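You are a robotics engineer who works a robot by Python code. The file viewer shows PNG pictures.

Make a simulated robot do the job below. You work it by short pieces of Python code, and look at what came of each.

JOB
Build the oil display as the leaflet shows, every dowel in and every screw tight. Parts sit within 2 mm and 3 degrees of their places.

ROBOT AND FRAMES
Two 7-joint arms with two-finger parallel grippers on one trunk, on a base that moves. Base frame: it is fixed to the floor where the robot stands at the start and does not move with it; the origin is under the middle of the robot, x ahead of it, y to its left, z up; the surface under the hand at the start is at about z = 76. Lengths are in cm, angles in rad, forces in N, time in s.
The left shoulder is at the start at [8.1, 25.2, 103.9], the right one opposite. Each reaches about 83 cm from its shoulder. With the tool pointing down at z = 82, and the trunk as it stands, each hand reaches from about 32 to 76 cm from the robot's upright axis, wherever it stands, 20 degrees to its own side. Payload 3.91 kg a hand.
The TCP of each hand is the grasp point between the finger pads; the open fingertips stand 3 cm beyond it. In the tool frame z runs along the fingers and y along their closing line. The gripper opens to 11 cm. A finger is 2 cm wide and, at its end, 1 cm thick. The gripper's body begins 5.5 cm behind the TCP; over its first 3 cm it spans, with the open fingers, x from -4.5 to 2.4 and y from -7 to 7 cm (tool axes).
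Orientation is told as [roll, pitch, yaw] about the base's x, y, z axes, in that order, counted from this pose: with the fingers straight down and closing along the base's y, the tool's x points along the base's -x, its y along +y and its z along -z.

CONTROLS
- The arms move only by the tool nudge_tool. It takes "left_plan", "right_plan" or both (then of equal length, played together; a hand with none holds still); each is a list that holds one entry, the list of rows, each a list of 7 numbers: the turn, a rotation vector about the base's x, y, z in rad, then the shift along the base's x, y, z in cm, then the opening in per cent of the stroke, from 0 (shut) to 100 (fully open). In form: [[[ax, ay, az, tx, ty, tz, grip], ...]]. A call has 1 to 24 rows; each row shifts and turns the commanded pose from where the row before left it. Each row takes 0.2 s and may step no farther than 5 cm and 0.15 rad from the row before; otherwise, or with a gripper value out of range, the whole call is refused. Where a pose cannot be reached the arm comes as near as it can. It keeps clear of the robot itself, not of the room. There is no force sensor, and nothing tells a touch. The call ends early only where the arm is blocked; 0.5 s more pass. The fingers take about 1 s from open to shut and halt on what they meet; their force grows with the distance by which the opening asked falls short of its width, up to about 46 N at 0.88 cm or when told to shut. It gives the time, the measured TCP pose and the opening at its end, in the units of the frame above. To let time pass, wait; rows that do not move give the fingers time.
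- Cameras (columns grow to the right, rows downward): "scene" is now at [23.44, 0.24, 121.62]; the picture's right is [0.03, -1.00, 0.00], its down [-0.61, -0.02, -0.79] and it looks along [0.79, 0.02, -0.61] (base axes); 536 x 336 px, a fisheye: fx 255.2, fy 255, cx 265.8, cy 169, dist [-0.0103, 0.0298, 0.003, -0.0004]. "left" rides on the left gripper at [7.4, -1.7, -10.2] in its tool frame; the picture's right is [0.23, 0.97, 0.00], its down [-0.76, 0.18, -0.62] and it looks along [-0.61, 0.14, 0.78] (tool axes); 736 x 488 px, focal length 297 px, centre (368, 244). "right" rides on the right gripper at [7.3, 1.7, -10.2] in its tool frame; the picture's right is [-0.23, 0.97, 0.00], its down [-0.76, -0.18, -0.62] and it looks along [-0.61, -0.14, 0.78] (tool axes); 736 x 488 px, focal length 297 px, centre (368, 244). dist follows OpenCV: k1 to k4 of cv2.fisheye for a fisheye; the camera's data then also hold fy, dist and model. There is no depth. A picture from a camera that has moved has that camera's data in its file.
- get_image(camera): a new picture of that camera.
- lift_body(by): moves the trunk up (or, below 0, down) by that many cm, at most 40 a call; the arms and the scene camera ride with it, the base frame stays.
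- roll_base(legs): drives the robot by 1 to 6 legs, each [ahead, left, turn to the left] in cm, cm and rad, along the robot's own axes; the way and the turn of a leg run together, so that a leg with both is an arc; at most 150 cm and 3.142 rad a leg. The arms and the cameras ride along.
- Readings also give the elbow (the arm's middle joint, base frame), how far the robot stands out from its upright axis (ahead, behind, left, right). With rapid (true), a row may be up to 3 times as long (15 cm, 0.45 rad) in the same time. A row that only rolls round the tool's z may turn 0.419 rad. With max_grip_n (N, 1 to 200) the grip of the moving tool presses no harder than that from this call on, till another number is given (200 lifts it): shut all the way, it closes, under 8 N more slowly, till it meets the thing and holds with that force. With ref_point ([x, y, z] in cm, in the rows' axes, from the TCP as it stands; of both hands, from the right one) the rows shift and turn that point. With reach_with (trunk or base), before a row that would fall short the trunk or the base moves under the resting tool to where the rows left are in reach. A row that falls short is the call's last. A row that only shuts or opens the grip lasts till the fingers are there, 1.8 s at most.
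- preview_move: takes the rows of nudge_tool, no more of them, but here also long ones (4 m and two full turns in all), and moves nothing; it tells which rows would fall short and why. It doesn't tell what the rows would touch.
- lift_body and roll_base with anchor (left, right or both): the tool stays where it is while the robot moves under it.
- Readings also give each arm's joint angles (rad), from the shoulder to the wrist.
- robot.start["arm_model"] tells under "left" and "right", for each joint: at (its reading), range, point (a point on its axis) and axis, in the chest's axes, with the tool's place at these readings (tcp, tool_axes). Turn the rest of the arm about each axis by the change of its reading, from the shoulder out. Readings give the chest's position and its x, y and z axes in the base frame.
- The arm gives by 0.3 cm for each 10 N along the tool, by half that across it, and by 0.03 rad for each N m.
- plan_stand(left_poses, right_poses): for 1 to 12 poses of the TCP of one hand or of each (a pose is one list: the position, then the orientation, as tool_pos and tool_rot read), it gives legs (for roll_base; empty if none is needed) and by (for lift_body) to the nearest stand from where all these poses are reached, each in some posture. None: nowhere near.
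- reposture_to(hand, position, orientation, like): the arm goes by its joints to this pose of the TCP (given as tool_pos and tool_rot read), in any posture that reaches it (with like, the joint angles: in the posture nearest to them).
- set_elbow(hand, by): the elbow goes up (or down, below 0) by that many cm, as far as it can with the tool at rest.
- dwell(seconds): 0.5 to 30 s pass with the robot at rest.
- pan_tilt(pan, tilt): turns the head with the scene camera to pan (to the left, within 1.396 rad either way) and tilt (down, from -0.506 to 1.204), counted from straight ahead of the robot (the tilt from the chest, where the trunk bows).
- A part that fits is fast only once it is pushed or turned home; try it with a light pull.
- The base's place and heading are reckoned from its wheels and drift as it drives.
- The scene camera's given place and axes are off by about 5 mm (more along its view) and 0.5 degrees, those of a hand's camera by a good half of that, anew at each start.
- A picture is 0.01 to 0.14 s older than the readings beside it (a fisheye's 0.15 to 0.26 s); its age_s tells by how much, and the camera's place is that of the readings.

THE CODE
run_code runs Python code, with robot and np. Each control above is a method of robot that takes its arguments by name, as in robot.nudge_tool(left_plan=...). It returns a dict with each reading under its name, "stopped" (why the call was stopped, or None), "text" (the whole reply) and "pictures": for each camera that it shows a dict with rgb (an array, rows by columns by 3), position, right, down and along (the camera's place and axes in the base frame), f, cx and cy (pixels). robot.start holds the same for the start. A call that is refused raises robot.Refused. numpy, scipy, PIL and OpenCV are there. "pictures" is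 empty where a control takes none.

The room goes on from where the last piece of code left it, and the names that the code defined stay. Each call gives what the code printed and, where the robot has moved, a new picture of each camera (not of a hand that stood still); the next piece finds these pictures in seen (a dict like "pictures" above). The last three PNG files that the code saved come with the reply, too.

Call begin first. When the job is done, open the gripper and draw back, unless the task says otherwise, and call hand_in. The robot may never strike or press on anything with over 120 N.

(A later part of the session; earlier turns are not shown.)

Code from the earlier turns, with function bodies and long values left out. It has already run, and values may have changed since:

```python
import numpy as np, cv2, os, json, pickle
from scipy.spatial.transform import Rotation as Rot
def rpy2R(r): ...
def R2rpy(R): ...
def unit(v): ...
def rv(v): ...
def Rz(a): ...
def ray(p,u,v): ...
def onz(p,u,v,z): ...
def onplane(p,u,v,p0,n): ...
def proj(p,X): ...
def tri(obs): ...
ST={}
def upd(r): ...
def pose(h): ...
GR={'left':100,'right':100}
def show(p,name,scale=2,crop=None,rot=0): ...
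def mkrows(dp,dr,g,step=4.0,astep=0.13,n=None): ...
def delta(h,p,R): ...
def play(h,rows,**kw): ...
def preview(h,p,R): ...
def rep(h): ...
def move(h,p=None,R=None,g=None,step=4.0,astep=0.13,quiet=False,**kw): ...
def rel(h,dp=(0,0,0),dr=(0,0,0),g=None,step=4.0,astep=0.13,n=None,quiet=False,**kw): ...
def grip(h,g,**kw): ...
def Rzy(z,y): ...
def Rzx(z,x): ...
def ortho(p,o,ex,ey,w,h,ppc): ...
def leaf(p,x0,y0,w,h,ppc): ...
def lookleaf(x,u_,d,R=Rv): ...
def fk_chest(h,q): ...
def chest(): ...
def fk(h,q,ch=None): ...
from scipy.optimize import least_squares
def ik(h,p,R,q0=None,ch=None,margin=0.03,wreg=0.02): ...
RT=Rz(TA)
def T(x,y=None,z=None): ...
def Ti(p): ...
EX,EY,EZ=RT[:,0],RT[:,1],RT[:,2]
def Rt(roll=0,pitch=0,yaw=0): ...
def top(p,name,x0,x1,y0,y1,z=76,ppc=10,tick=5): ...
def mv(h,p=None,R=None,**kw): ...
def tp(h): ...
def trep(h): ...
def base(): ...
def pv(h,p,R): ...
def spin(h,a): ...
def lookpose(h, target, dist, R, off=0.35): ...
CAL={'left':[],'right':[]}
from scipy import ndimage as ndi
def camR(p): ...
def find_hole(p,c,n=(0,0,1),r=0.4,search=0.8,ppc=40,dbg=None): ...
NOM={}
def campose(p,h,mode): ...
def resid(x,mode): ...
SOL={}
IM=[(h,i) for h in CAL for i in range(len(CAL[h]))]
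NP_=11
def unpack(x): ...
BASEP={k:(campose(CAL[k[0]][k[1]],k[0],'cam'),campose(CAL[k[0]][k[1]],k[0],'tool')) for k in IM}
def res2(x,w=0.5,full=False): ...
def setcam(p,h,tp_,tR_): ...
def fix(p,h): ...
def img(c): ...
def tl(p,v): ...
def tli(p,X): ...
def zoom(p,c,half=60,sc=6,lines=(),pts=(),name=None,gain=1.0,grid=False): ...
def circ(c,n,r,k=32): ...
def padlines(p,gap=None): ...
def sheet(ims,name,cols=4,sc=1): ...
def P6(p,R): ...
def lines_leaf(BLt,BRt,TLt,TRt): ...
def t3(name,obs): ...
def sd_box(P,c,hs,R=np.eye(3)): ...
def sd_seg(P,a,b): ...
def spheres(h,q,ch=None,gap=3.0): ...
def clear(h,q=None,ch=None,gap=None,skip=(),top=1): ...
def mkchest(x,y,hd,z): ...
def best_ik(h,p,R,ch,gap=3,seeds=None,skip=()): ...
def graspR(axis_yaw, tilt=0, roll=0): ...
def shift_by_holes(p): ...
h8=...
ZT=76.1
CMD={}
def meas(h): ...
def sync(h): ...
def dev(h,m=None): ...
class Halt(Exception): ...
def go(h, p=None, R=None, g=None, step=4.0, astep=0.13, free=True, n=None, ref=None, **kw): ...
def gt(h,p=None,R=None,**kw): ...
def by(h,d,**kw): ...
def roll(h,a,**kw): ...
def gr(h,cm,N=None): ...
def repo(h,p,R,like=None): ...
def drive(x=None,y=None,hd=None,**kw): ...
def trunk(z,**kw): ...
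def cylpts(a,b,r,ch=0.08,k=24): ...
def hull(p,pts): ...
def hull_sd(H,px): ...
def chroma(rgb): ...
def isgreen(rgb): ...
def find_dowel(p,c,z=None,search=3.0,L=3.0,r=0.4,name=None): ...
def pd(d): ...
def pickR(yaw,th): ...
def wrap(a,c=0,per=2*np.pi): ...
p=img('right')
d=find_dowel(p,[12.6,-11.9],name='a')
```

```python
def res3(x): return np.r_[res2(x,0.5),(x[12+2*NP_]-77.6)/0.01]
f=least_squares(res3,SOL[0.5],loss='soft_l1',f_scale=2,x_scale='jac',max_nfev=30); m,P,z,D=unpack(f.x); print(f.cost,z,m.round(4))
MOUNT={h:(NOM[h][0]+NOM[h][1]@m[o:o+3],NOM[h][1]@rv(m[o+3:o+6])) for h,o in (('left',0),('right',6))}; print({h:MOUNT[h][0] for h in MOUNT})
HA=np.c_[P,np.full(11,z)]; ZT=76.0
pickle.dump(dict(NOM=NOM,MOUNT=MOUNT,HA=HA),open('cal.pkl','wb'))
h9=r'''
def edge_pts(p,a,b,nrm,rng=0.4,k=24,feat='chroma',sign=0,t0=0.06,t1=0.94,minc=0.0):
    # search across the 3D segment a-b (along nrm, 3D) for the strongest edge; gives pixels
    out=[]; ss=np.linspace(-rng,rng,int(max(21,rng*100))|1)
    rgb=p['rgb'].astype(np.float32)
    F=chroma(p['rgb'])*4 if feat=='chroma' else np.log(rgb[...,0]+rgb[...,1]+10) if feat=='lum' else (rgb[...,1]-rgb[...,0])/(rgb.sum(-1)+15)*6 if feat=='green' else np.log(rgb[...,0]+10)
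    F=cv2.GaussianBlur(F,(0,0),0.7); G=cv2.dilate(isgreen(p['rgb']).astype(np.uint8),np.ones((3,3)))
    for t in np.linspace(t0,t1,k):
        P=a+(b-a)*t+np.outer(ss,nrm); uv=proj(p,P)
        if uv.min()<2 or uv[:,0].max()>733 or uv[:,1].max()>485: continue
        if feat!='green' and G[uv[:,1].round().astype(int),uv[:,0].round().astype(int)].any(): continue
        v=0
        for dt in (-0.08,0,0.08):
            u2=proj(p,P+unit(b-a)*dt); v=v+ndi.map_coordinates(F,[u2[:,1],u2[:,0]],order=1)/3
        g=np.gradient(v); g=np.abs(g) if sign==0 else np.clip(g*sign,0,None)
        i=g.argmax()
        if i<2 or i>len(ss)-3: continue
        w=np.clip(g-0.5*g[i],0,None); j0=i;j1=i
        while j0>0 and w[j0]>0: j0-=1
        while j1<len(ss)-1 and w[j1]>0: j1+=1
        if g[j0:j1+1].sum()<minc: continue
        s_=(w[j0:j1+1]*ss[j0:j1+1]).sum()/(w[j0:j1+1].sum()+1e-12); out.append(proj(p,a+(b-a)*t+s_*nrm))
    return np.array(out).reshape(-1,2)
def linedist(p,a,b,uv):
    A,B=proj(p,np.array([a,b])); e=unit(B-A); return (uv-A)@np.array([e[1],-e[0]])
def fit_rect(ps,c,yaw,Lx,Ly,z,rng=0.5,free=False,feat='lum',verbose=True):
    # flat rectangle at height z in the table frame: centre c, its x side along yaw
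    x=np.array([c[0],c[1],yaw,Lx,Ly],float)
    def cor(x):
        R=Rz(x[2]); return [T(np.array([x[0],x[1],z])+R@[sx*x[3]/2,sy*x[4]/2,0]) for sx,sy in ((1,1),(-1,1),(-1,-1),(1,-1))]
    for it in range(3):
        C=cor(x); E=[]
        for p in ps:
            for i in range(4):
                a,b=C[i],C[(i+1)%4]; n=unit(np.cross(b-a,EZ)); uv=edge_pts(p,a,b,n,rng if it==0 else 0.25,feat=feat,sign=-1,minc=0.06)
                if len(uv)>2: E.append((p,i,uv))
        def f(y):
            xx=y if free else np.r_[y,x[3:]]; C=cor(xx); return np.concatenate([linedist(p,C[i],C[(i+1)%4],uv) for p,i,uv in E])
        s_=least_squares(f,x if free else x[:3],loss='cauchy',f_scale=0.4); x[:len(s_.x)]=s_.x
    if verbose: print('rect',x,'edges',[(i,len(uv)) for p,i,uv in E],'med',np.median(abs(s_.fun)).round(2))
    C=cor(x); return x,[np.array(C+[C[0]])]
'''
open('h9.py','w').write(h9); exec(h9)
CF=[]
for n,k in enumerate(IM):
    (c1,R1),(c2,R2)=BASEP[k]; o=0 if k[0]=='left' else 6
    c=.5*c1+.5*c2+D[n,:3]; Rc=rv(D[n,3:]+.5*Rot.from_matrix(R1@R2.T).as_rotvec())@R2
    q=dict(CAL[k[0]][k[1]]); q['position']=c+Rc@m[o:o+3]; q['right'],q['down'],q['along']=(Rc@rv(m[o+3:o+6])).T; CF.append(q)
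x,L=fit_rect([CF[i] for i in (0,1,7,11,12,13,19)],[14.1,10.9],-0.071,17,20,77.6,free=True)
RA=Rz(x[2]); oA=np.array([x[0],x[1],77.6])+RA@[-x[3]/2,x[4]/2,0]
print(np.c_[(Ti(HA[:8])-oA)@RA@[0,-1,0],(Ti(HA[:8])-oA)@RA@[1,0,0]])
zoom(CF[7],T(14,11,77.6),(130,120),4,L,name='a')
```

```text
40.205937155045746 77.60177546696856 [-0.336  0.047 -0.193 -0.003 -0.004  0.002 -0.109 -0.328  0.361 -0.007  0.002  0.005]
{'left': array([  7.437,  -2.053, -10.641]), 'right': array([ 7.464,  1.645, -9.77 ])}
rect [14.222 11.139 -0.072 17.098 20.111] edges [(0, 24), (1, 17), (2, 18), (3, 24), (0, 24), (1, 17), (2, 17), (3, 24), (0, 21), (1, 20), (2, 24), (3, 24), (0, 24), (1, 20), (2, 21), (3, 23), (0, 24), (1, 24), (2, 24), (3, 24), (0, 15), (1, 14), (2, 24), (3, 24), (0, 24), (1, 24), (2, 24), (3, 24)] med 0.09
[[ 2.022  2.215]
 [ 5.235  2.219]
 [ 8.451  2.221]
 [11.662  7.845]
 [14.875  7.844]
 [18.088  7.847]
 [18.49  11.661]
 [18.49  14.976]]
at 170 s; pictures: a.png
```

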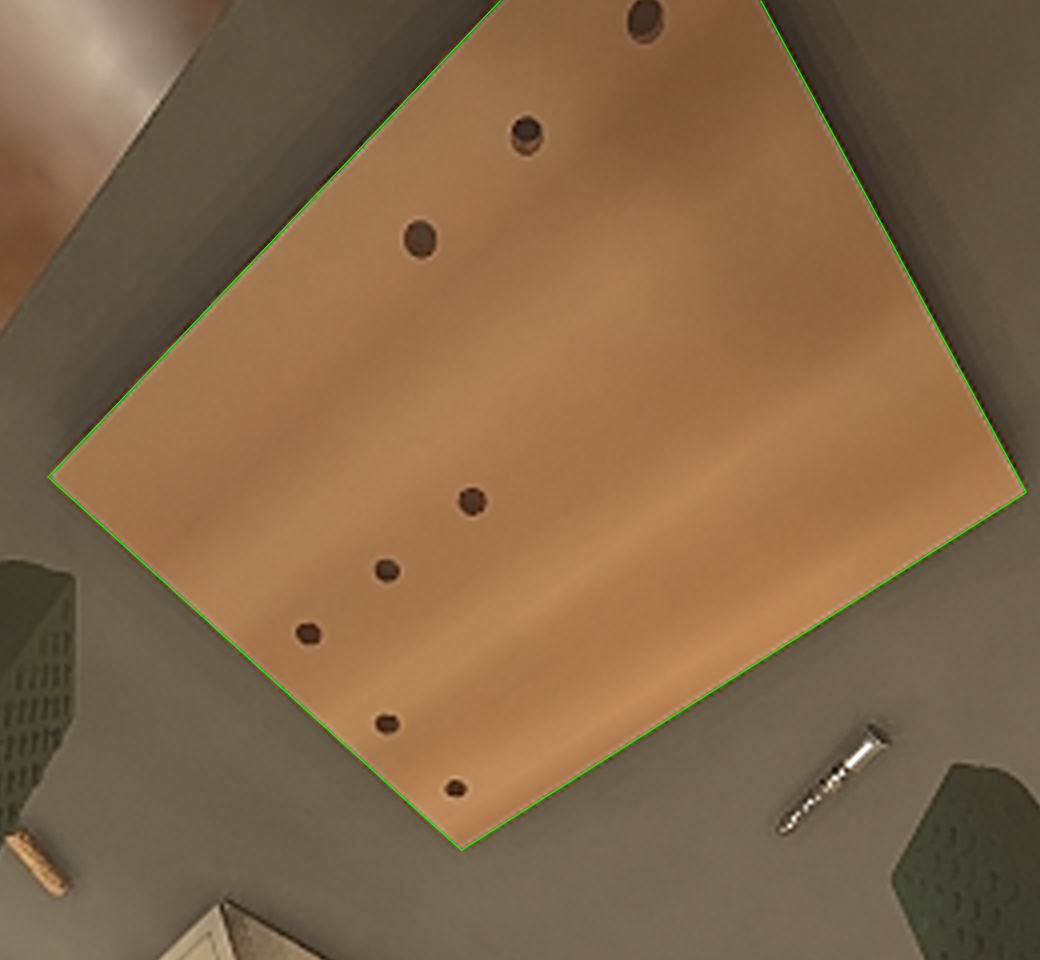

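```python
PAT=np.array([[2,2.2],[5.2,2.2],[8.4,2.2],[11.6,7.8],[14.8,7.8],[18,7.8],[18.4,11.6],[18.4,14.9]])
ii,jj=np.triu_indices(8,1); DP=np.linalg.norm(PAT[ii]-PAT[jj],axis=1)
def res4(x):
    P=unpack(x)[1]; return np.r_[res3(x),(np.linalg.norm(P[ii]-P[jj],axis=1)-DP)/0.004]
f=least_squares(res4,f.x,loss='soft_l1',f_scale=2,x_scale='jac',max_nfev=30); m,P,z,D=unpack(f.x); print(f.cost,z,m.round(4),res2(f.x,0.5,True).std(),D.std(0))
MOUNT={h:(NOM[h][0]+NOM[h][1]@m[o:o+3],NOM[h][1]@rv(m[o+3:o+6])) for h,o in (('left',0),('right',6))}; print({h:MOUNT[h][0] for h in MOUNT})
HA=np.c_[P,np.full(11,z)]
pickle.dump(dict(NOM=NOM,MOUNT=MOUNT,HA=HA),open('cal.pkl','wb'))
h='right'; TH=np.radians(48); CORN=np.array([-1,0,2.96])
R=pickR(-0.411,TH); pt=T(12.64,-11.98,81)-R@CORN
q,e=ik(h,pt,R,[1.9,0.4,-1.8,2,0.8,-1.6,-0.8]); print(q,e,clear(h,q,top=3))
gt(h,[8,-12,97]); gt(h,[8,-12,95],Rt(0,-0.4,-0.411)); trep(h); roll(h,-np.pi*0.999); trep(h)
print(preview(h,pt,R))
```

```text
41.544785302864774 77.60202912386788 [-0.334  0.01  -0.09  -0.003 -0.004  0.002 -0.108 -0.363  0.463 -0.007  0.002  0.005] 0.04352263448568634 [0.029 0.031 0.035 0.    0.001 0.001]
{'left': array([  7.403,  -2.043, -10.537]), 'right': array([ 7.428,  1.638, -9.669])}
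[ 1.962  0.329 -2.009  2.139  0.61  -1.817 -0.817] 9.589480692040354e-06 [(6.2, 'leaflet', 'finger'), (8.1, 'table', 'body'), (20.3, 'gusset', 'finger')]
right T [  8.007 -11.946  94.92 ] [-0.002 -0.401 -0.414] gap 2.05 q [2.082, 0.525, -1.588, 2.241, 1.237, -1.763, 2.093] elb [  2.354 -39.804 112.92 ] t 172.8
right T [  7.98  -11.982  94.92 ] [-0.002  0.401  2.73 ] gap 2.05 q [2.32, 0.496, -1.845, 2.241, 1.325, -1.527, -0.984] elb [  1.887 -39.065 119.97 ] t 174.8
every row is in reach
at 175 s; pictures: scene, right
```

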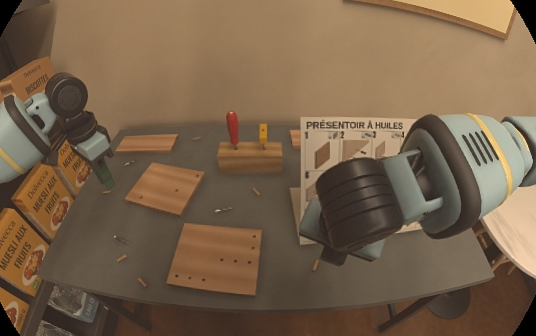

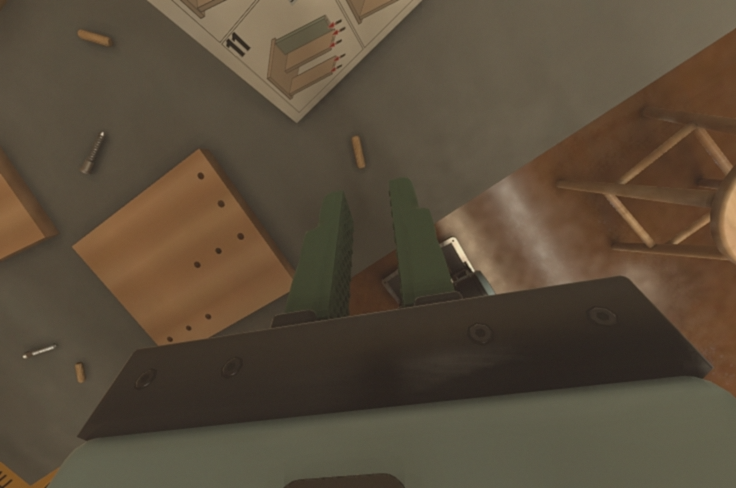

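```python
gr(h,3.0)
gt(h,[12.0,-11.7,81],R,ref=CORN); p=img(h); d=find_dowel(p,[12.64,-11.98]); pd(d)
yaw=wrap(d['yaw'],-0.411,np.pi); u=np.array([np.cos(yaw),np.sin(yaw),0]); R=pickR(yaw,TH)
gp=d['c']-u*0.85; gp[2]=ZT+1.2
gt(h,gp,R,ref=CORN); p=img(h); d=find_dowel(p,d['c']); pd(d); trep(h)
zoom(p,T(d['c']),60,6,d['lines']+padlines(p),name='a',gain=1.5)
```

```text
{'c': array([ 12.506, -11.841,  76.4  ]), 'yaw': np.float64(2.731), 'L': np.float64(2.954), 'r': np.float64(0.423), 'rms': np.float64(0.076)}
{'c': array([ 12.583, -11.91 ,  76.4  ]), 'yaw': np.float64(2.732), 'L': np.float64(2.932), 'r': np.float64(0.407), 'rms': np.float64(0.077)}
right T [ 10.46  -10.862  79.74 ] [0.004 0.841 2.73 ] gap 3.04 q [2.035, 0.194, -2.222, 2.075, 0.663, -1.695, -0.616] elb [  5.25  -29.648 109.49 ] t 177.2
at 177 s; pictures: scene, right, a.png
```

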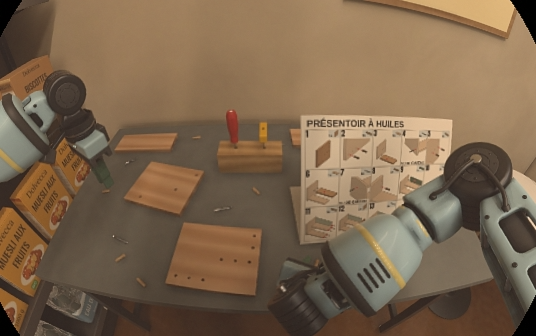

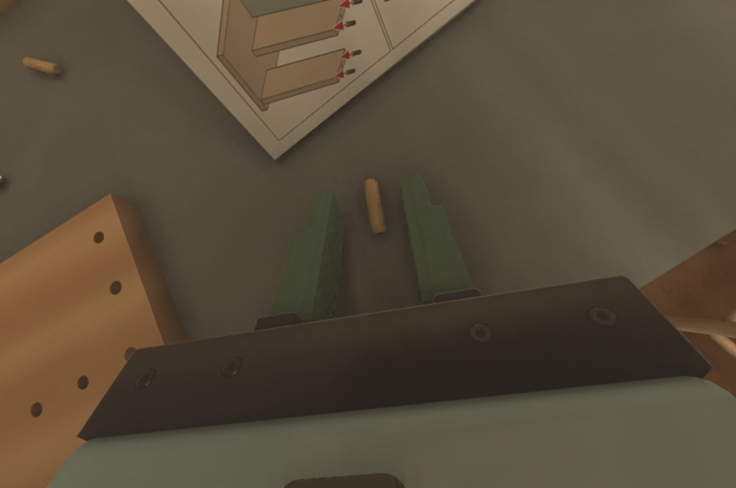

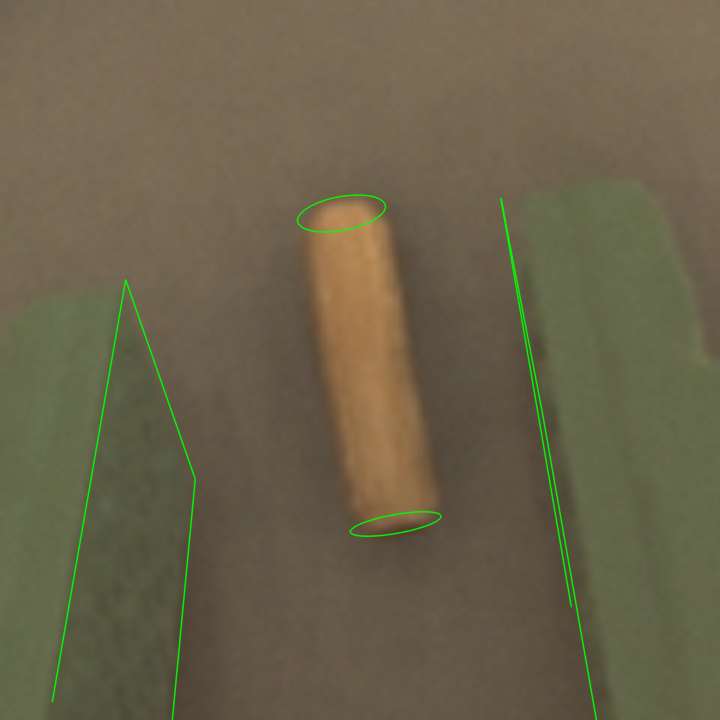

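```python
gr(h,1.8)
gp=d['c']-u*0.85
for z in (0.4,0.15,0,-0.15,-0.3):
    gp[2]=ZT+z; gt(h,gp,R,ref=CORN,free=False); p=img(h); print(z,Ti(tl(p,CORN))-gp*[1,1,0]-[0,0,ZT],dev(h)[1])
zoom(p,T(d['c']),60,6,d['lines']+padlines(p),name='a',gain=1.5)
```

```text
0.4 [-0.098  0.054  0.495] [-0.004 -0.002 -0.004]
0.15 [-0.084  0.035  0.126] [-0.004 -0.002 -0.004]
0 [-0.106  0.002 -0.039] [-0.004 -0.002 -0.004]
-0.15 [-0.06   0.076  0.025] [-0.004 -0.004 -0.004]
-0.3 [-0.032  0.02   0.026] [-0.004 -0.004 -0.001]
at 180 s; pictures: scene, right, a.png
```

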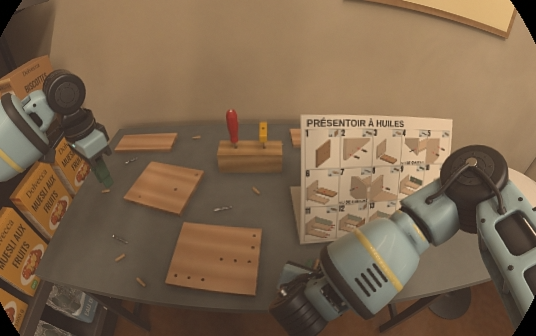

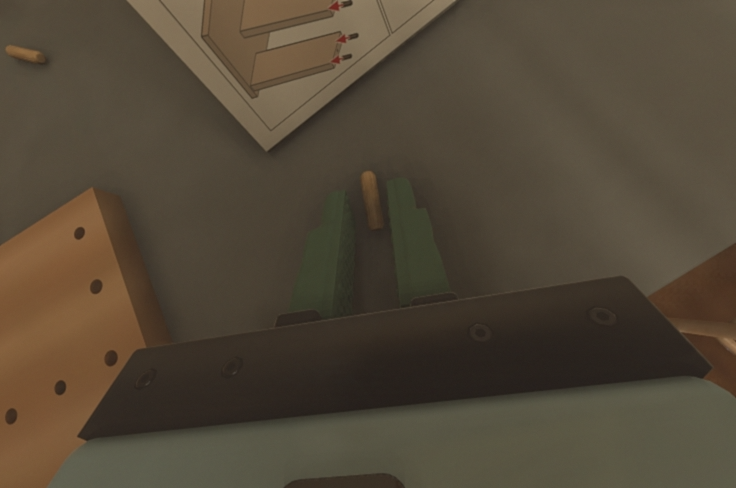

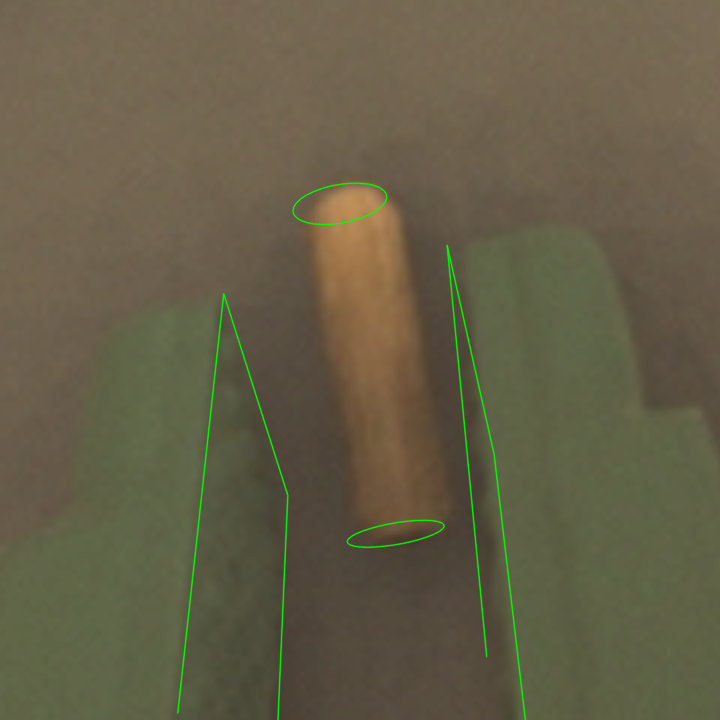

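```python
gp[2]=ZT+0.03; gt(h,gp,R,ref=CORN,free=False)
print(gr(h,0,N=30)); p1=img(h)
by(h,[0,0,4]); p2=img(h); print(p2['gap'])
# expected in-hand axis
ut=np.array([np.cos(TH),0,np.sin(TH)]); upt=np.array([np.sin(TH),0,-np.cos(TH)])
tip0=CORN+upt*0.37+ut*2.35
def dlines(p,tip,ut,L=3.0,r=0.4): 
    a=tl(p,tip); b=tl(p,tip-ut*L); return [circ(a,a-b,r),circ(b,a-b,r)]
sheet([zoom(p,tl(p,tip0-ut),45,7,dlines(p,tip0,ut),gain=1.5) for p in (p1,p2)],'a')
```

```text
0.63
0.63
at 183 s; pictures: scene, right, a.png
```

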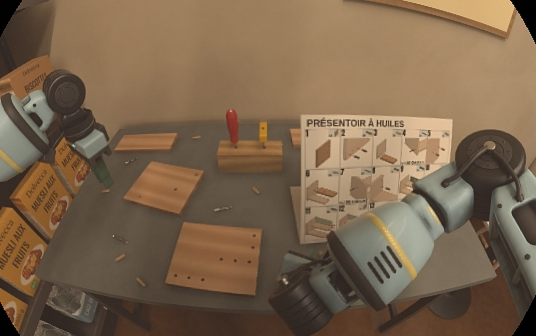

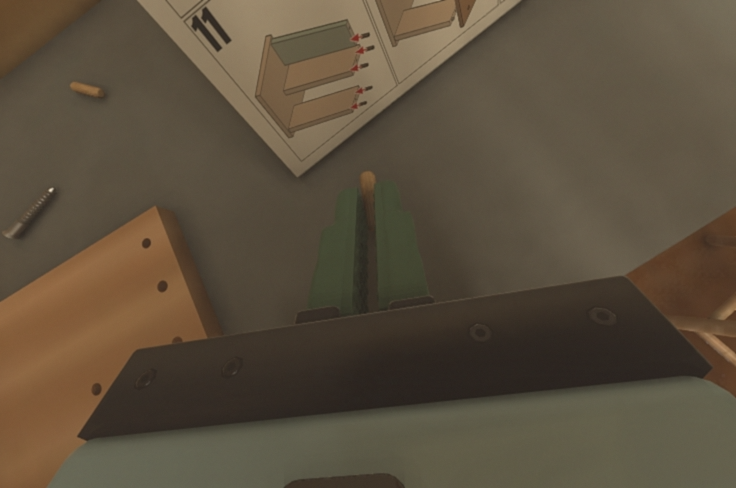

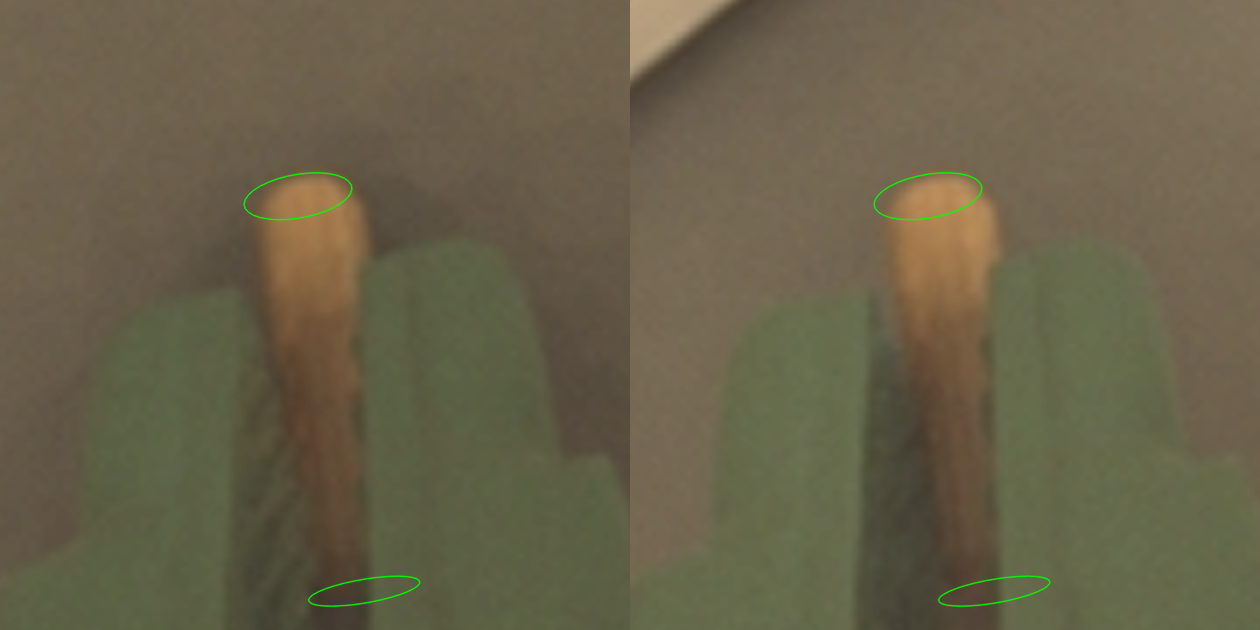

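```python
h10=r'''
PAT=np.array([[2,2.2],[5.2,2.2],[8.4,2.2],[11.6,7.8],[14.8,7.8],[18,7.8],[18.4,11.6],[18.4,14.9]])
RAD=[.385,.355,.385,.385,.355,.385,.385,.355]
# assembly frame: x = d (front to back), y = h (up), z = along the shelves, 0 at the left side's inner face
def Aflat(x,y,yaw): return (T(x,y,77.6),RT@Rz(yaw))
def Ap(A,v): return A[0]+np.array(v,float)@A[1].T
def hole_obs(p,A,js=range(8),z=0,search=0.6,rad=None):
    o=[]
    for j in js:
        r=rad or RAD[j]; d=find_hole(p,Ap(A,[*PAT[j],z]),A[1][:,2],r=r,search=search)
        if d and d['score']>0.18 and d['rms']<0.035 and d['dark']<0.1 and abs(d['r']-r)<0.06: o.append((p,j,d['uv']))
    return o
def fit_A(ps,A,js=range(8),search=0.6,verbose=True):
    O=[o for p in ps for o in hole_obs(p,A,js,search=search)]
    mk=lambda x:(A[0]+RT@[x[0],x[1],0],Rz(x[2])@A[1])
    f=least_squares(lambda x:np.concatenate([proj(p,Ap(mk(x),[*PAT[j],0]))-uv for p,j,uv in O]),np.zeros(3),loss='soft_l1')
    B=mk(f.x)
    if verbose: print('A',Ti(B[0]),'yaw',np.round(np.arctan2(*(RT.T@B[1][:,0])[1::-1]),4),'shift',f.x,'n',[j for p,j,uv in O],'rms',np.sqrt(np.mean(f.fun**2)).round(2))
    return B
def insR(yaw,th):
    f=RT@np.array([np.cos(yaw),np.sin(yaw),0]); return Rzx(np.cos(th)*f-np.sin(th)*EZ,-f-EZ)
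def mutual(ql=None,qr=None):
    a,na=spheres('left',ST['left_joint angles'] if ql is None else ql,gap=ST['left_finger_gap']); b,nb=spheres('right',ST['right_joint angles'] if qr is None else qr,gap=ST['right_finger_gap'])
    D=np.linalg.norm(a[:,None,:3]-b[None,:,:3],axis=2)-a[:,None,3]-b[None,:,3]; i,j=np.unravel_index(D.argmin(),D.shape); return round(float(D[i,j]),1),str(na[i]),str(nb[j])
def viewpose(h,X,yaw,el,dist,off=0.25,up=False):
    # camera sees X at that distance, looking along yaw, el below the horizon; off: angle of X from the tool's z; up: camera on the upper side
    f=RT@np.array([np.cos(yaw),np.sin(yaw),0]); v=np.cos(el)*f-np.sin(el)*EZ; e2=el+(-off if up else off)
    z=np.cos(e2)*f-np.sin(e2)*EZ; x=(np.sin(e2)*f+np.cos(e2)*EZ)*(1 if up else -1); R=Rzx(z,x)
    return np.array(X)-v*dist-R@MOUNT[h][0],R
'''
open('h10.py','w').write(h10); exec(h10)
A=Aflat(6.45,21.72,-np.pi/2-0.072)
print(Ti(Ap(A,[2,2.2,0])),Ti(HA[0]))
tipR=tip0+[0,0.11,0]
by('right',[-2,0,8]); roll('right',np.pi*0.999); trep('right')
Ri=insR(0.35,TH); H0=Ap(A,[2,2.2,0])
q,e=ik('right',H0+[0,0,1]-Ri@tipR,Ri); print(q,e,clear('right',q))
pv_,Rv_=viewpose('left',H0,0.35-np.pi/2,0.45,25); ql,e=ik('left',pv_,Rv_); print(ql,e,clear('left',ql),mutual(ql,q),Ti(pv_))
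```

```text
[ 8.5   19.567 77.6  ] [ 8.505 19.563 77.602]
right T [  8.314 -10.945  90.81 ] [-0.006 -0.833 -0.407] gap 0.63 q [2.117, 0.318, -1.904, 2.3, 0.831, -1.93, 2.374] elb [  4.868 -33.332 112.26 ] t 185.7
[ 1.644 -0.214 -1.713  1.65   0.421 -1.542  1.554] 0.001387135081611639 (9.0, 'table', 'body')
[ 1.63   1.525 -1.522  2.122  2.137 -0.628 -1.09 ] 0.00010533503681350693 (9.6, 'table', 'cam') (4.0, 'finger', 'body') [ 7.1   29.363 87.348]
at 186 s; pictures: scene, right
```

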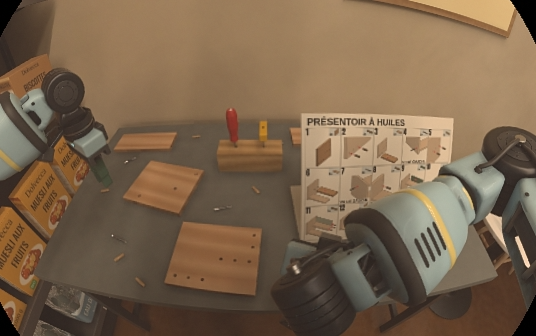

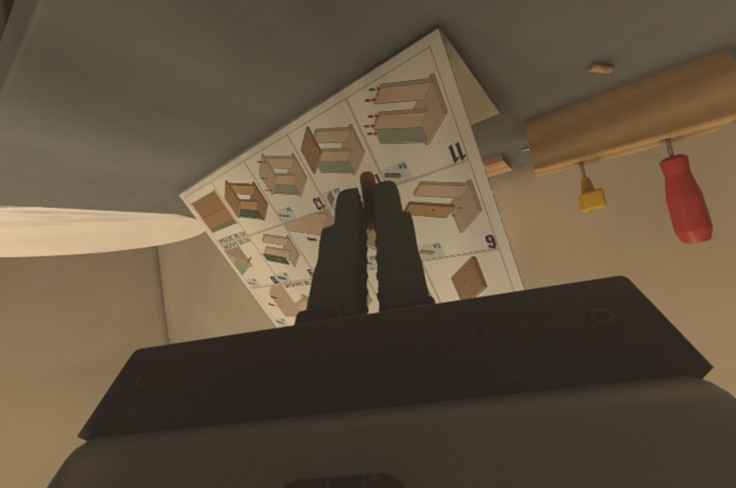

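```python
go('right',H0+[0,0,8],Ri,ref=tipR); go('right',H0+[0,0,2.5],Ri,ref=tipR); trep('right')
gr('left',0)
pv_,Rv_=viewpose('left',H0,0.35-np.pi/2,0.5,26)
go('left',pv_+[0,0,6]+EY*4,Rv_); go('left',pv_,Rv_); trep('left'); print(mutual())
pl=img('left'); pr=img('right')
A=fit_A([pl],A); fit_A([pr],A); H0=Ap(A,[2,2.2,0])
def dw(p,q,tip,ut): return dlines(q,tip,ut)
sheet([zoom(p,H0+[0,0,2],(40,50),7,dlines(pr,tipR,ut)+[circ(H0,EZ,0.4)],gain=1.5,grid=True)[::-1,::-1] for p in (pl,pr)],'a')
```

```text
right T [ 6.283 18.649 84.12 ] [-0.004 -0.737  0.353] gap 0.63 q [1.984, -0.29, -1.927, 1.674, 0.703, -1.381, 1.838] elb [  3.279 -13.489 108.25 ] t 189.0
left T [ 7.018 29.809 88.15 ] [-0.001 -0.826 -1.221] gap 0.0 q [1.461, 1.529, -1.302, 2.133, 2.059, -0.691, -0.995] elb [-23.352  57.906 110.02 ] t 192.5
(4.9, 'body', 'body')
A [ 6.356 21.807 77.6  ] yaw -1.6415 shift [-0.094  0.087  0.001] n [0, 1, 2, 3, 6] rms 0.08
A [ 6.591 21.789 77.6  ] yaw -1.6448 shift [ 0.235 -0.018 -0.003] n [0, 1, 2, 3, 4, 5, 6, 7] rms 0.34
at 193 s; pictures: scene, right, left, a.png
```

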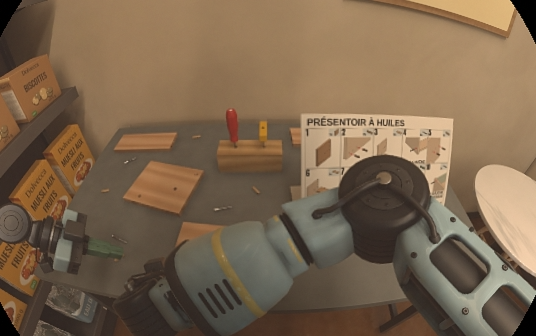

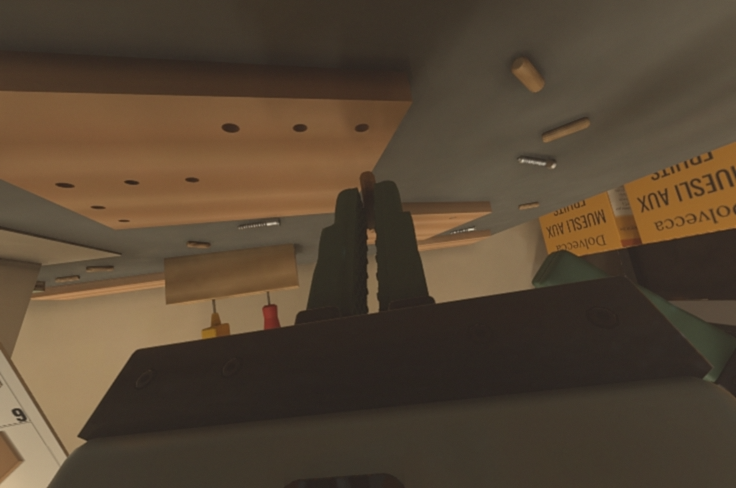

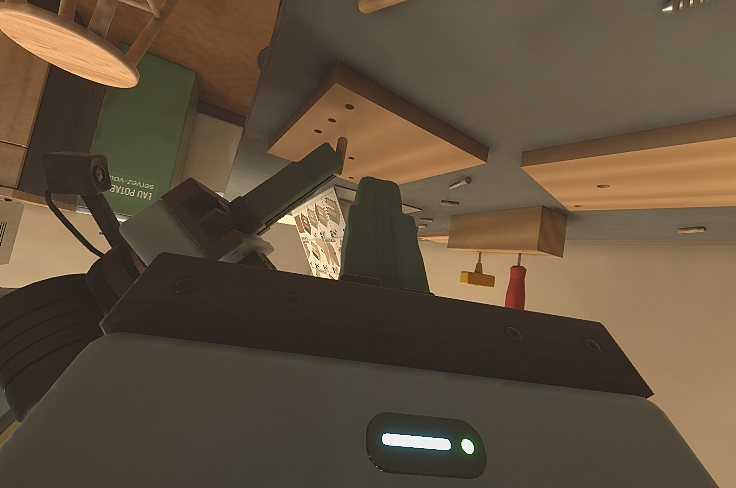

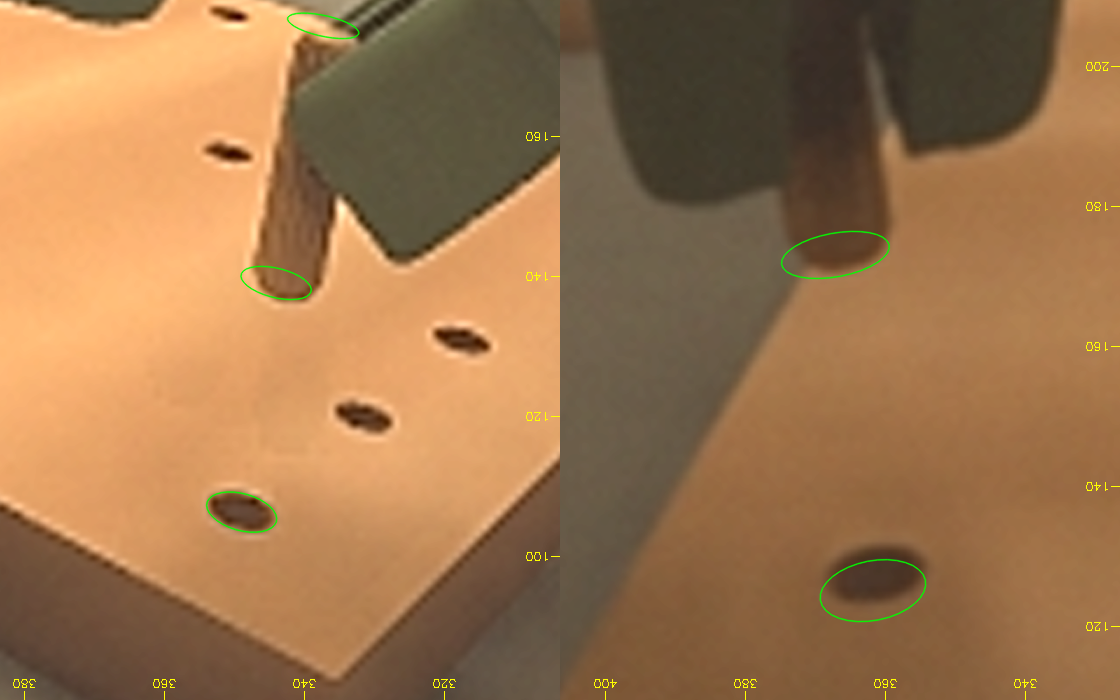

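```python
h11=r'''
def movecam(p,x):
    q=dict(p); q['position']=p['position']+x[:3]; q['right'],q['down'],q['along']=(rv(x[3:6])@camR(p)).T
    if 'tp' in p: q['tp']=q['position']+rv(x[3:6])@(p['tp']-p['position']); q['tR']=rv(x[3:6])@p['tR']
    return q
def register(p,pairs,sp=0.1,sr=0.003,verbose=True):
    X=np.array([a for a,b in pairs]); uv=np.array([b for a,b in pairs])
    f=least_squares(lambda x:np.r_[(np.atleast_2d(proj(movecam(p,x),X))-uv).ravel()/0.2,x[:3]/sp,x[3:]/sr],np.zeros(6),loss='soft_l1',x_scale=[.1]*3+[.003]*3)
    if verbose: print(' reg',p.get('h'),len(pairs),(f.x[:3]@RT).round(2),f.x[3:].round(4),'rms',(0.2*np.sqrt(np.mean(f.fun[:-6]**2))).round(2))
    return movecam(p,f.x)
def regA(p,A,js=range(8),z=0,rad=None,**kw):
    O=hole_obs(p,A,js,z=z,rad=rad,search=0.5)
    return register(p,[(Ap(A,[*PAT[j],z]),uv) for _,j,uv in O],**kw) if O else p
def greenmask(p,d=3):
    a=cv2.GaussianBlur(p['rgb'].astype(np.float32),(0,0),0.8); m=((a[...,1]>a[...,0]*0.965)&(a[...,1]>a[...,2]*1.12)).astype(np.uint8)
    return cv2.dilate(cv2.morphologyEx(m,cv2.MORPH_OPEN,np.ones((3,3))),np.ones((d,d)))>0
def contour(p,parts,Rm,t,spacing=1.0):
    Hs=[];out=[]
    for P in parts:
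        uv=proj(p,P@Rm.T+t); ix=cv2.convexHull(uv.astype(np.float32),returnPoints=False)[:,0]; Hs.append((P[ix],uv[ix]))
    for k,(P,H) in enumerate(Hs):
        c=H.mean(0); acc=0.5*spacing
        for i in range(len(H)):
            j=(i+1)%len(H); e=H[j]-H[i]; L=np.linalg.norm(e)
            if L<1e-6: continue
            n=np.array([e[1],-e[0]])/L; n=n if n@(H[i]-c)>0 else -n
            while acc<L:
                X=P[i]+(P[j]-P[i])*acc/L; uv=proj(p,Rm@X+t); acc+=spacing
                if all(hull_sd(H2,uv[None])[0]>1.0 for k2,(_,H2) in enumerate(Hs) if k2!=k): out.append((X,uv,n))
            acc-=L
    return out
def fit_outline(ps,parts,Rm,t,sp=0.3,sr=0.1,rng=(4,2.5,1.6,1.6),use=None,spacing=1.0,mask=True,minc=0.03,sign=0,bias=True):
    # rigid convex parts (local points) with pose Rm,t: fit to the edges in the pictures. sp, sr: priors in local axes
    Fs=[cv2.GaussianBlur(np.log(p['rgb'].astype(np.float32)+8),(0,0),0.6) for p in ps]; Gs=[greenmask(p) for p in ps]
    x=np.zeros(6+len(ps)); sp=np.ones(3)*sp; sr=np.ones(3)*sr
    pose_=lambda x:(Rm@rv(x[3:6]),t+Rm@x[:3])
    for rg in rng:
        R1,t1=pose_(x); E=[]; ss=np.arange(-rg-1,rg+1.01,0.25)
        for k,p in enumerate(ps):
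            Xs=[];Q=[];N=[]
            for X,uv,n in contour(p,parts,R1,t1,spacing):
                if use and not use(k,X): continue
                L=uv+np.outer(ss,n)
                if L.min()<1 or L[:,0].max()>p['rgb'].shape[1]-2 or L[:,1].max()>p['rgb'].shape[0]-2: continue
                if mask and Gs[k][L[2:-2,1].round().astype(int),L[2:-2,0].round().astype(int)].any(): continue
                tg=np.array([-n[1],n[0]]); v=sum(np.stack([ndi.map_coordinates(Fs[k][...,c],[L[:,1]+o*tg[1],L[:,0]+o*tg[0]],order=1) for c in range(3)],1) for o in (-0.7,0,0.7))/3
                gv=np.gradient(v,axis=0)*4; g=np.linalg.norm(gv,axis=1) if sign==0 else np.clip(gv[:,0]*sign,0,None)*1.7
                i=4+g[4:-4].argmax()
                if g[i]<minc or g[i]<g[i-2] or g[i]<g[i+2]: continue
                w=np.clip(g[i-4:i+5]-0.6*g[i],0,None); s_=(w*ss[i-4:i+5]).sum()/w.sum()
                Xs.append(X);Q.append(uv+s_*n);N.append(n)
            if Xs: E.append((k,np.array(Xs),np.array(Q),np.array(N)))
        def f(x):
            R1,t1=pose_(x)
            return np.concatenate([(((np.atleast_2d(proj(ps[k],X@R1.T+t1))-Q)*N).sum(1)+x[6+k])/0.35 for k,X,Q,N in E]+[x[:3]/sp,x[3:6]/sr,x[6:]/(0.15 if bias else 0.001)])
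        s_=least_squares(f,x,loss='cauchy',x_scale=np.r_[[.1]*3,[.03]*3,[.3]*len(ps)]); x=s_.x
    R1,t1=pose_(x); n=sum(len(e[1]) for e in E)
    return dict(R=R1,t=t1,x=x,n=[len(e[1]) for e in E],med=float(np.median(abs(s_.fun[:n]))*0.35),Q={k:Q for k,X,Q,N in E})
def outl(p,parts,Rm,t):
    o=[]
    for P in parts:
        W=P@Rm.T+t; ix=cv2.convexHull(proj(p,W).astype(np.float32),returnPoints=False)[:,0]; o.append(W[np.r_[ix,ix[0]]])
    return o
def upright(p,a):
    return np.ascontiguousarray(a[::-1,::-1]) if p['down'][2]>0 else a
DOWEL=[cylpts(np.zeros(3),np.array([0,0,3.0]),0.4,0.1)]
def axisR(z,x): return Rzx(z,x)
'''
open('h11.py','w').write(h11); exec(h11)
def meas_dowel(A,tip,ut,name='a'):
    pl=regA(img('left'),A); pr=regA(img('right'),A)
    Rm=Rzy(-pr['tR']@ut,pr['tR'][:,1]); F=fit_outline([pl,pr],DOWEL,Rm,tl(pr,tip),sp=0.3,sr=[0.03,0.1,0.01])
    print('tip in A',((F['t']-A[0])@A[1]).round(3),'axis',(F['R'][:,2]@RT).round(3),'x',F['x'].round(3),F['n'],round(F['med'],2))
    sheet([upright(p,zoom(p,F['t']+[0,0,0.8],(32,40),8,outl(p,DOWEL,F['R'],F['t'])+[circ(H0,EZ,0.4)],gain=1.5)) for p in (pl,pr)],name)
    return F,pl,pr
F,pl,pr=meas_dowel(A,tipR,ut)
```

```text
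reg left 5 [-0.    0.02 -0.  ] [-0.  0. -0.] rms 0.07
 reg right 8 [-0.12 -0.   -0.04] [0.    0.001 0.001] rms 0.05
tip in A [2.157 2.238 2.562] axis [-0.012  0.017  1.   ] x [ 0.01  -0.071 -0.013 -0.017 -0.005  0.001 -0.224 -0.263] [80, 89] 0.15
at 193 s; pictures: a.png
```

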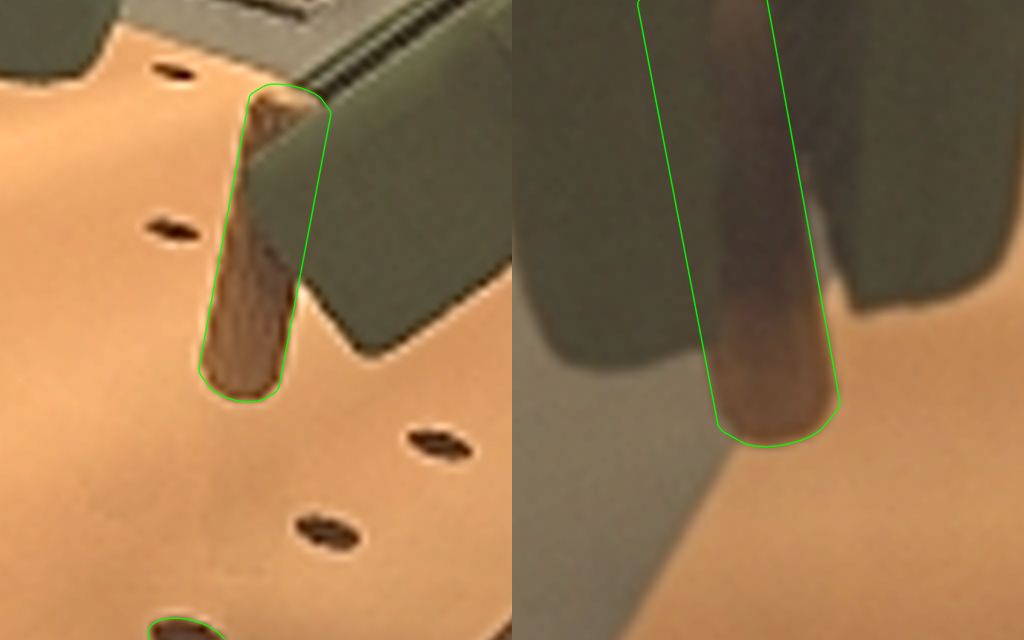

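```python
def adopt(F,pr): return tli(pr,F['t']), -pr['tR'].T@F['R'][:,2]
def correct(h,F,tip,goal,axis=EZ,free=True,**kw):
    w=np.cross(F['R'][:,2],axis); cur=CMD[h][0]+CMD[h][1]@tip
    return go(h,cur+(goal-F['t']),rv(w)@CMD[h][1],ref=tip,free=free,**kw)
tipR,utR=adopt(F,pr); print(tipR,utR,tip0,ut)
correct('right',F,tipR,H0+[0,0,0.35],step=1.0)
F,pl,pr=meas_dowel(A,tipR,utR)
```

```text
[0.849 0.039 4.475] [ 0.666 -0.017  0.746] [0.847 0.    4.459] [0.669 0.    0.743]
 reg left 5 [-0.01  0.04 -0.03] [ 0.001 -0.     0.001] rms 0.09
 reg right 7 [-0.06 -0.03  0.  ] [-0.001  0.     0.002] rms 0.04
tip in A [1.936 2.184 0.338] axis [-0.003  0.016  1.   ] x [ 0.01  -0.013  0.02  -0.019 -0.002  0.    -0.159 -0.128] [75, 87] 0.16
at 194 s; pictures: scene, right, a.png
```

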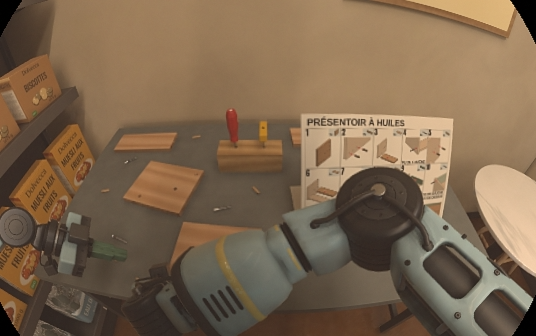

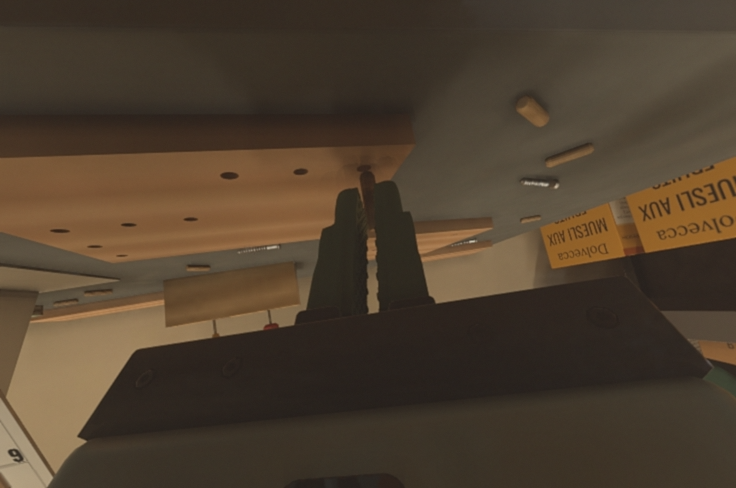

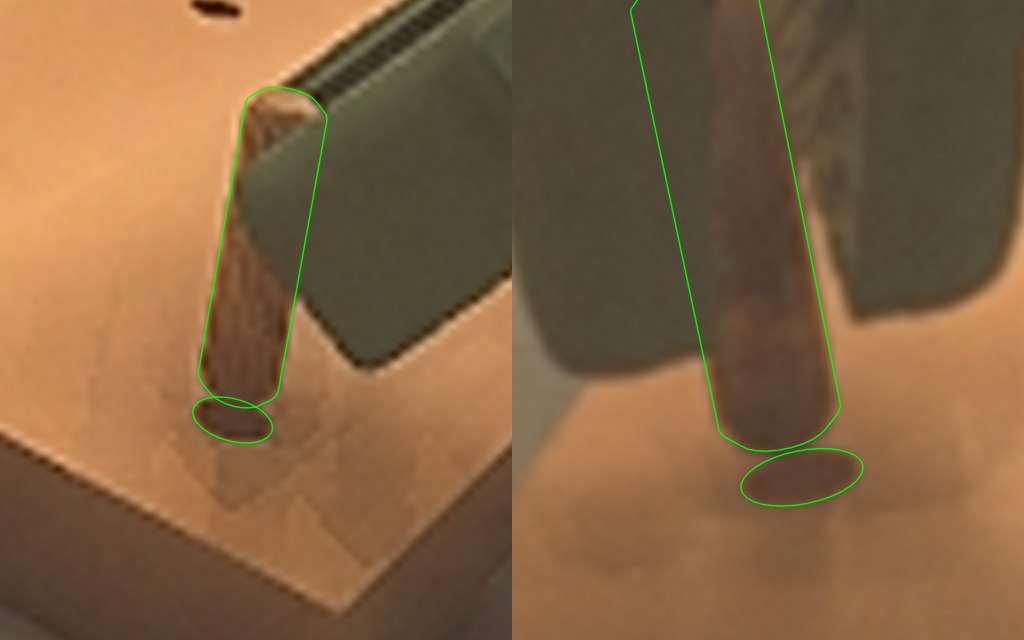

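```python
h='right'
go(h,CMD[h][0]+(H0+[0,0,0.15]-F['t']),free=True)
for k in range(5):
    by(h,[0,0,-0.2],free=False); m=meas(h); print(round(0.15-0.2*(k+1),2),dev(h,m),ST['right_finger_gap'])
F,pl,pr=meas_dowel(A,tipR,utR)
```

```text
-0.05 (array([-0.023, -0.027,  0.084]), array([-0.   ,  0.003, -0.001])) 0.63
-0.25 (array([-0.017, -0.02 ,  0.012]), array([0.   , 0.002, 0.001])) 0.63
-0.45 (array([0.074, 0.054, 0.172]), array([-0.002, -0.002,  0.002])) 0.63
-0.65 (array([-0.082,  0.033,  0.28 ]), array([-0.001, -0.003,  0.001])) 0.63
-0.85 (array([-0.049,  0.057,  0.407]), array([-0.001, -0.004,  0.001])) 0.63
 reg left 4 [ 0.05  0.05 -0.04] [ 0.002 -0.001 -0.   ] rms 0.12
 reg right 7 [-0.02  0.1  -0.02] [ 0.001 -0.    -0.003] rms 0.05
tip in A [ 1.992  2.106 -0.542] axis [ 0.057 -0.089  0.994] x [-0.147 -0.001 -0.037  0.103  0.026 -0.    -0.337 -1.108] [66, 96] 0.39
at 197 s; pictures: scene, right, a.png
```

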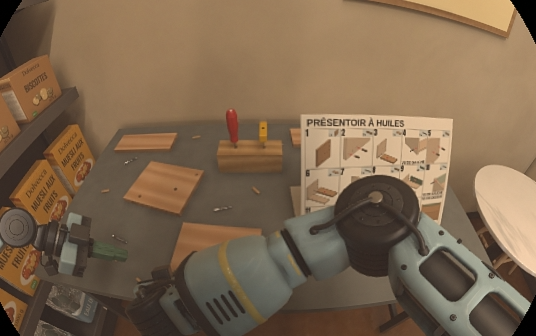

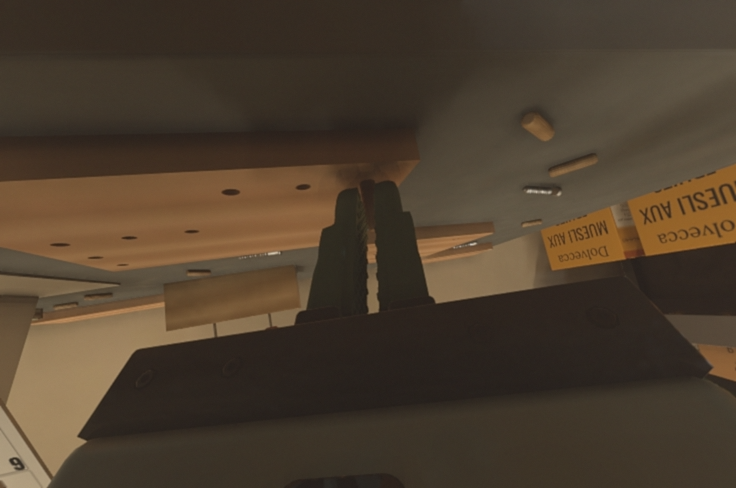

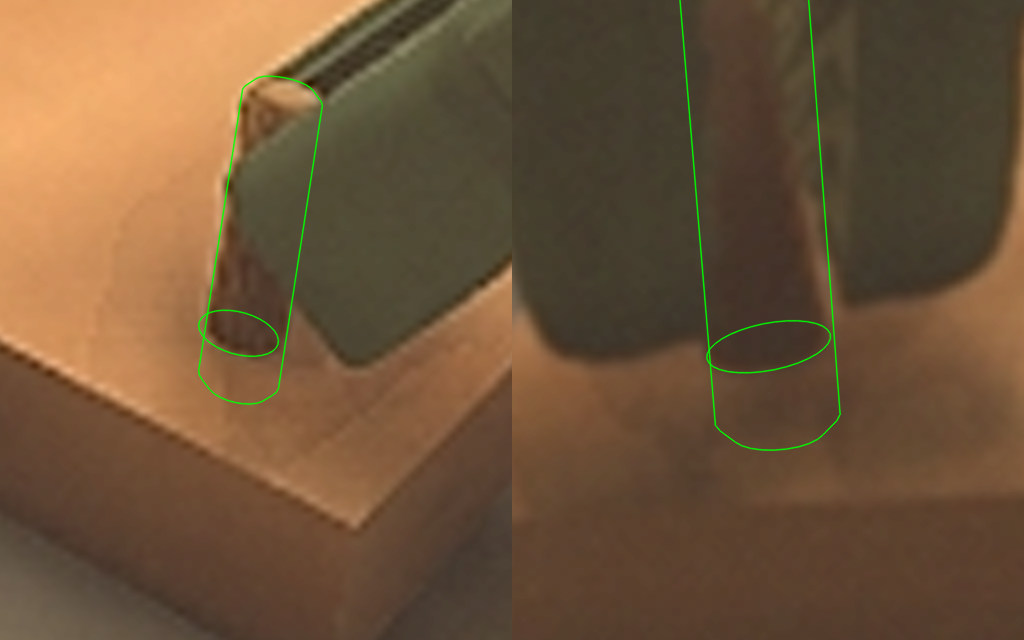

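```python
for k in range(3):
    by(h,[0,0,-0.2],free=False); m=meas(h); print(round(-0.85-0.2*(k+1),2),dev(h,m),ST['right_finger_gap'],'tip z',(m[0]+m[1]@tipR)[2]-77.6)
e,_=dev(h); by(h,[0,0,e[2]],free=False); print(dev(h))
gr(h,2.5); by(h,[-1.5,-0.5,2.5]); 
pl=regA(img('left'),A); pr=regA(img('right'),A)
def standing_dowel(ps,Hc,h0=2.0,name='a',axis=EZ,rng=(6,3,1.6,1.6),L=3.0):
    Rm=Rzx(axis,EX); F=fit_outline(ps,DOWEL,Rm,Hc+axis*(h0-L),sp=[0.02,0.02,0.5],sr=0.005,use=lambda k,X:X[2]>L-1.0,rng=rng)
    if name: sheet([upright(p,zoom(p,Hc+axis*1.0,(32,40),8,outl(p,DOWEL,F['R'],F['t'])+[circ(Hc,axis,0.4)],gain=1.5)) for p in ps],name)
    hh=(F['t']-Hc)@axis+L; print('stands out',round(hh,2),F['x'].round(2),F['n']); return hh
standing_dowel([pl,pr],H0,2.3)
```

```text
-1.05 (array([-0.008,  0.002,  0.474]), array([-0.   , -0.006, -0.001])) 0.63 tip z -0.614010174537043
-1.25 (array([-0.123,  0.029,  0.539]), array([ 0.001, -0.009,  0.   ])) 0.63 tip z -0.74330239281187
-1.45 (array([-0.075,  0.018,  0.744]), array([ 0.002, -0.011, -0.   ])) 0.63 tip z -0.7326489856875185
(array([-0.005,  0.014,  0.03 ]), array([-0.003, -0.002, -0.002]))
 reg left 5 [ 0.04  0.07 -0.13] [ 0.001 -0.001 -0.002] rms 0.08
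 reg right 7 [-0.02  0.03 -0.01] [ 0.     0.    -0.002] rms 0.03
stands out 2.21 [-0.01  0.   -0.09 -0.   -0.    0.   -0.14 -0.15] [33, 46]
at 200 s; pictures: scene, right, a.png
```

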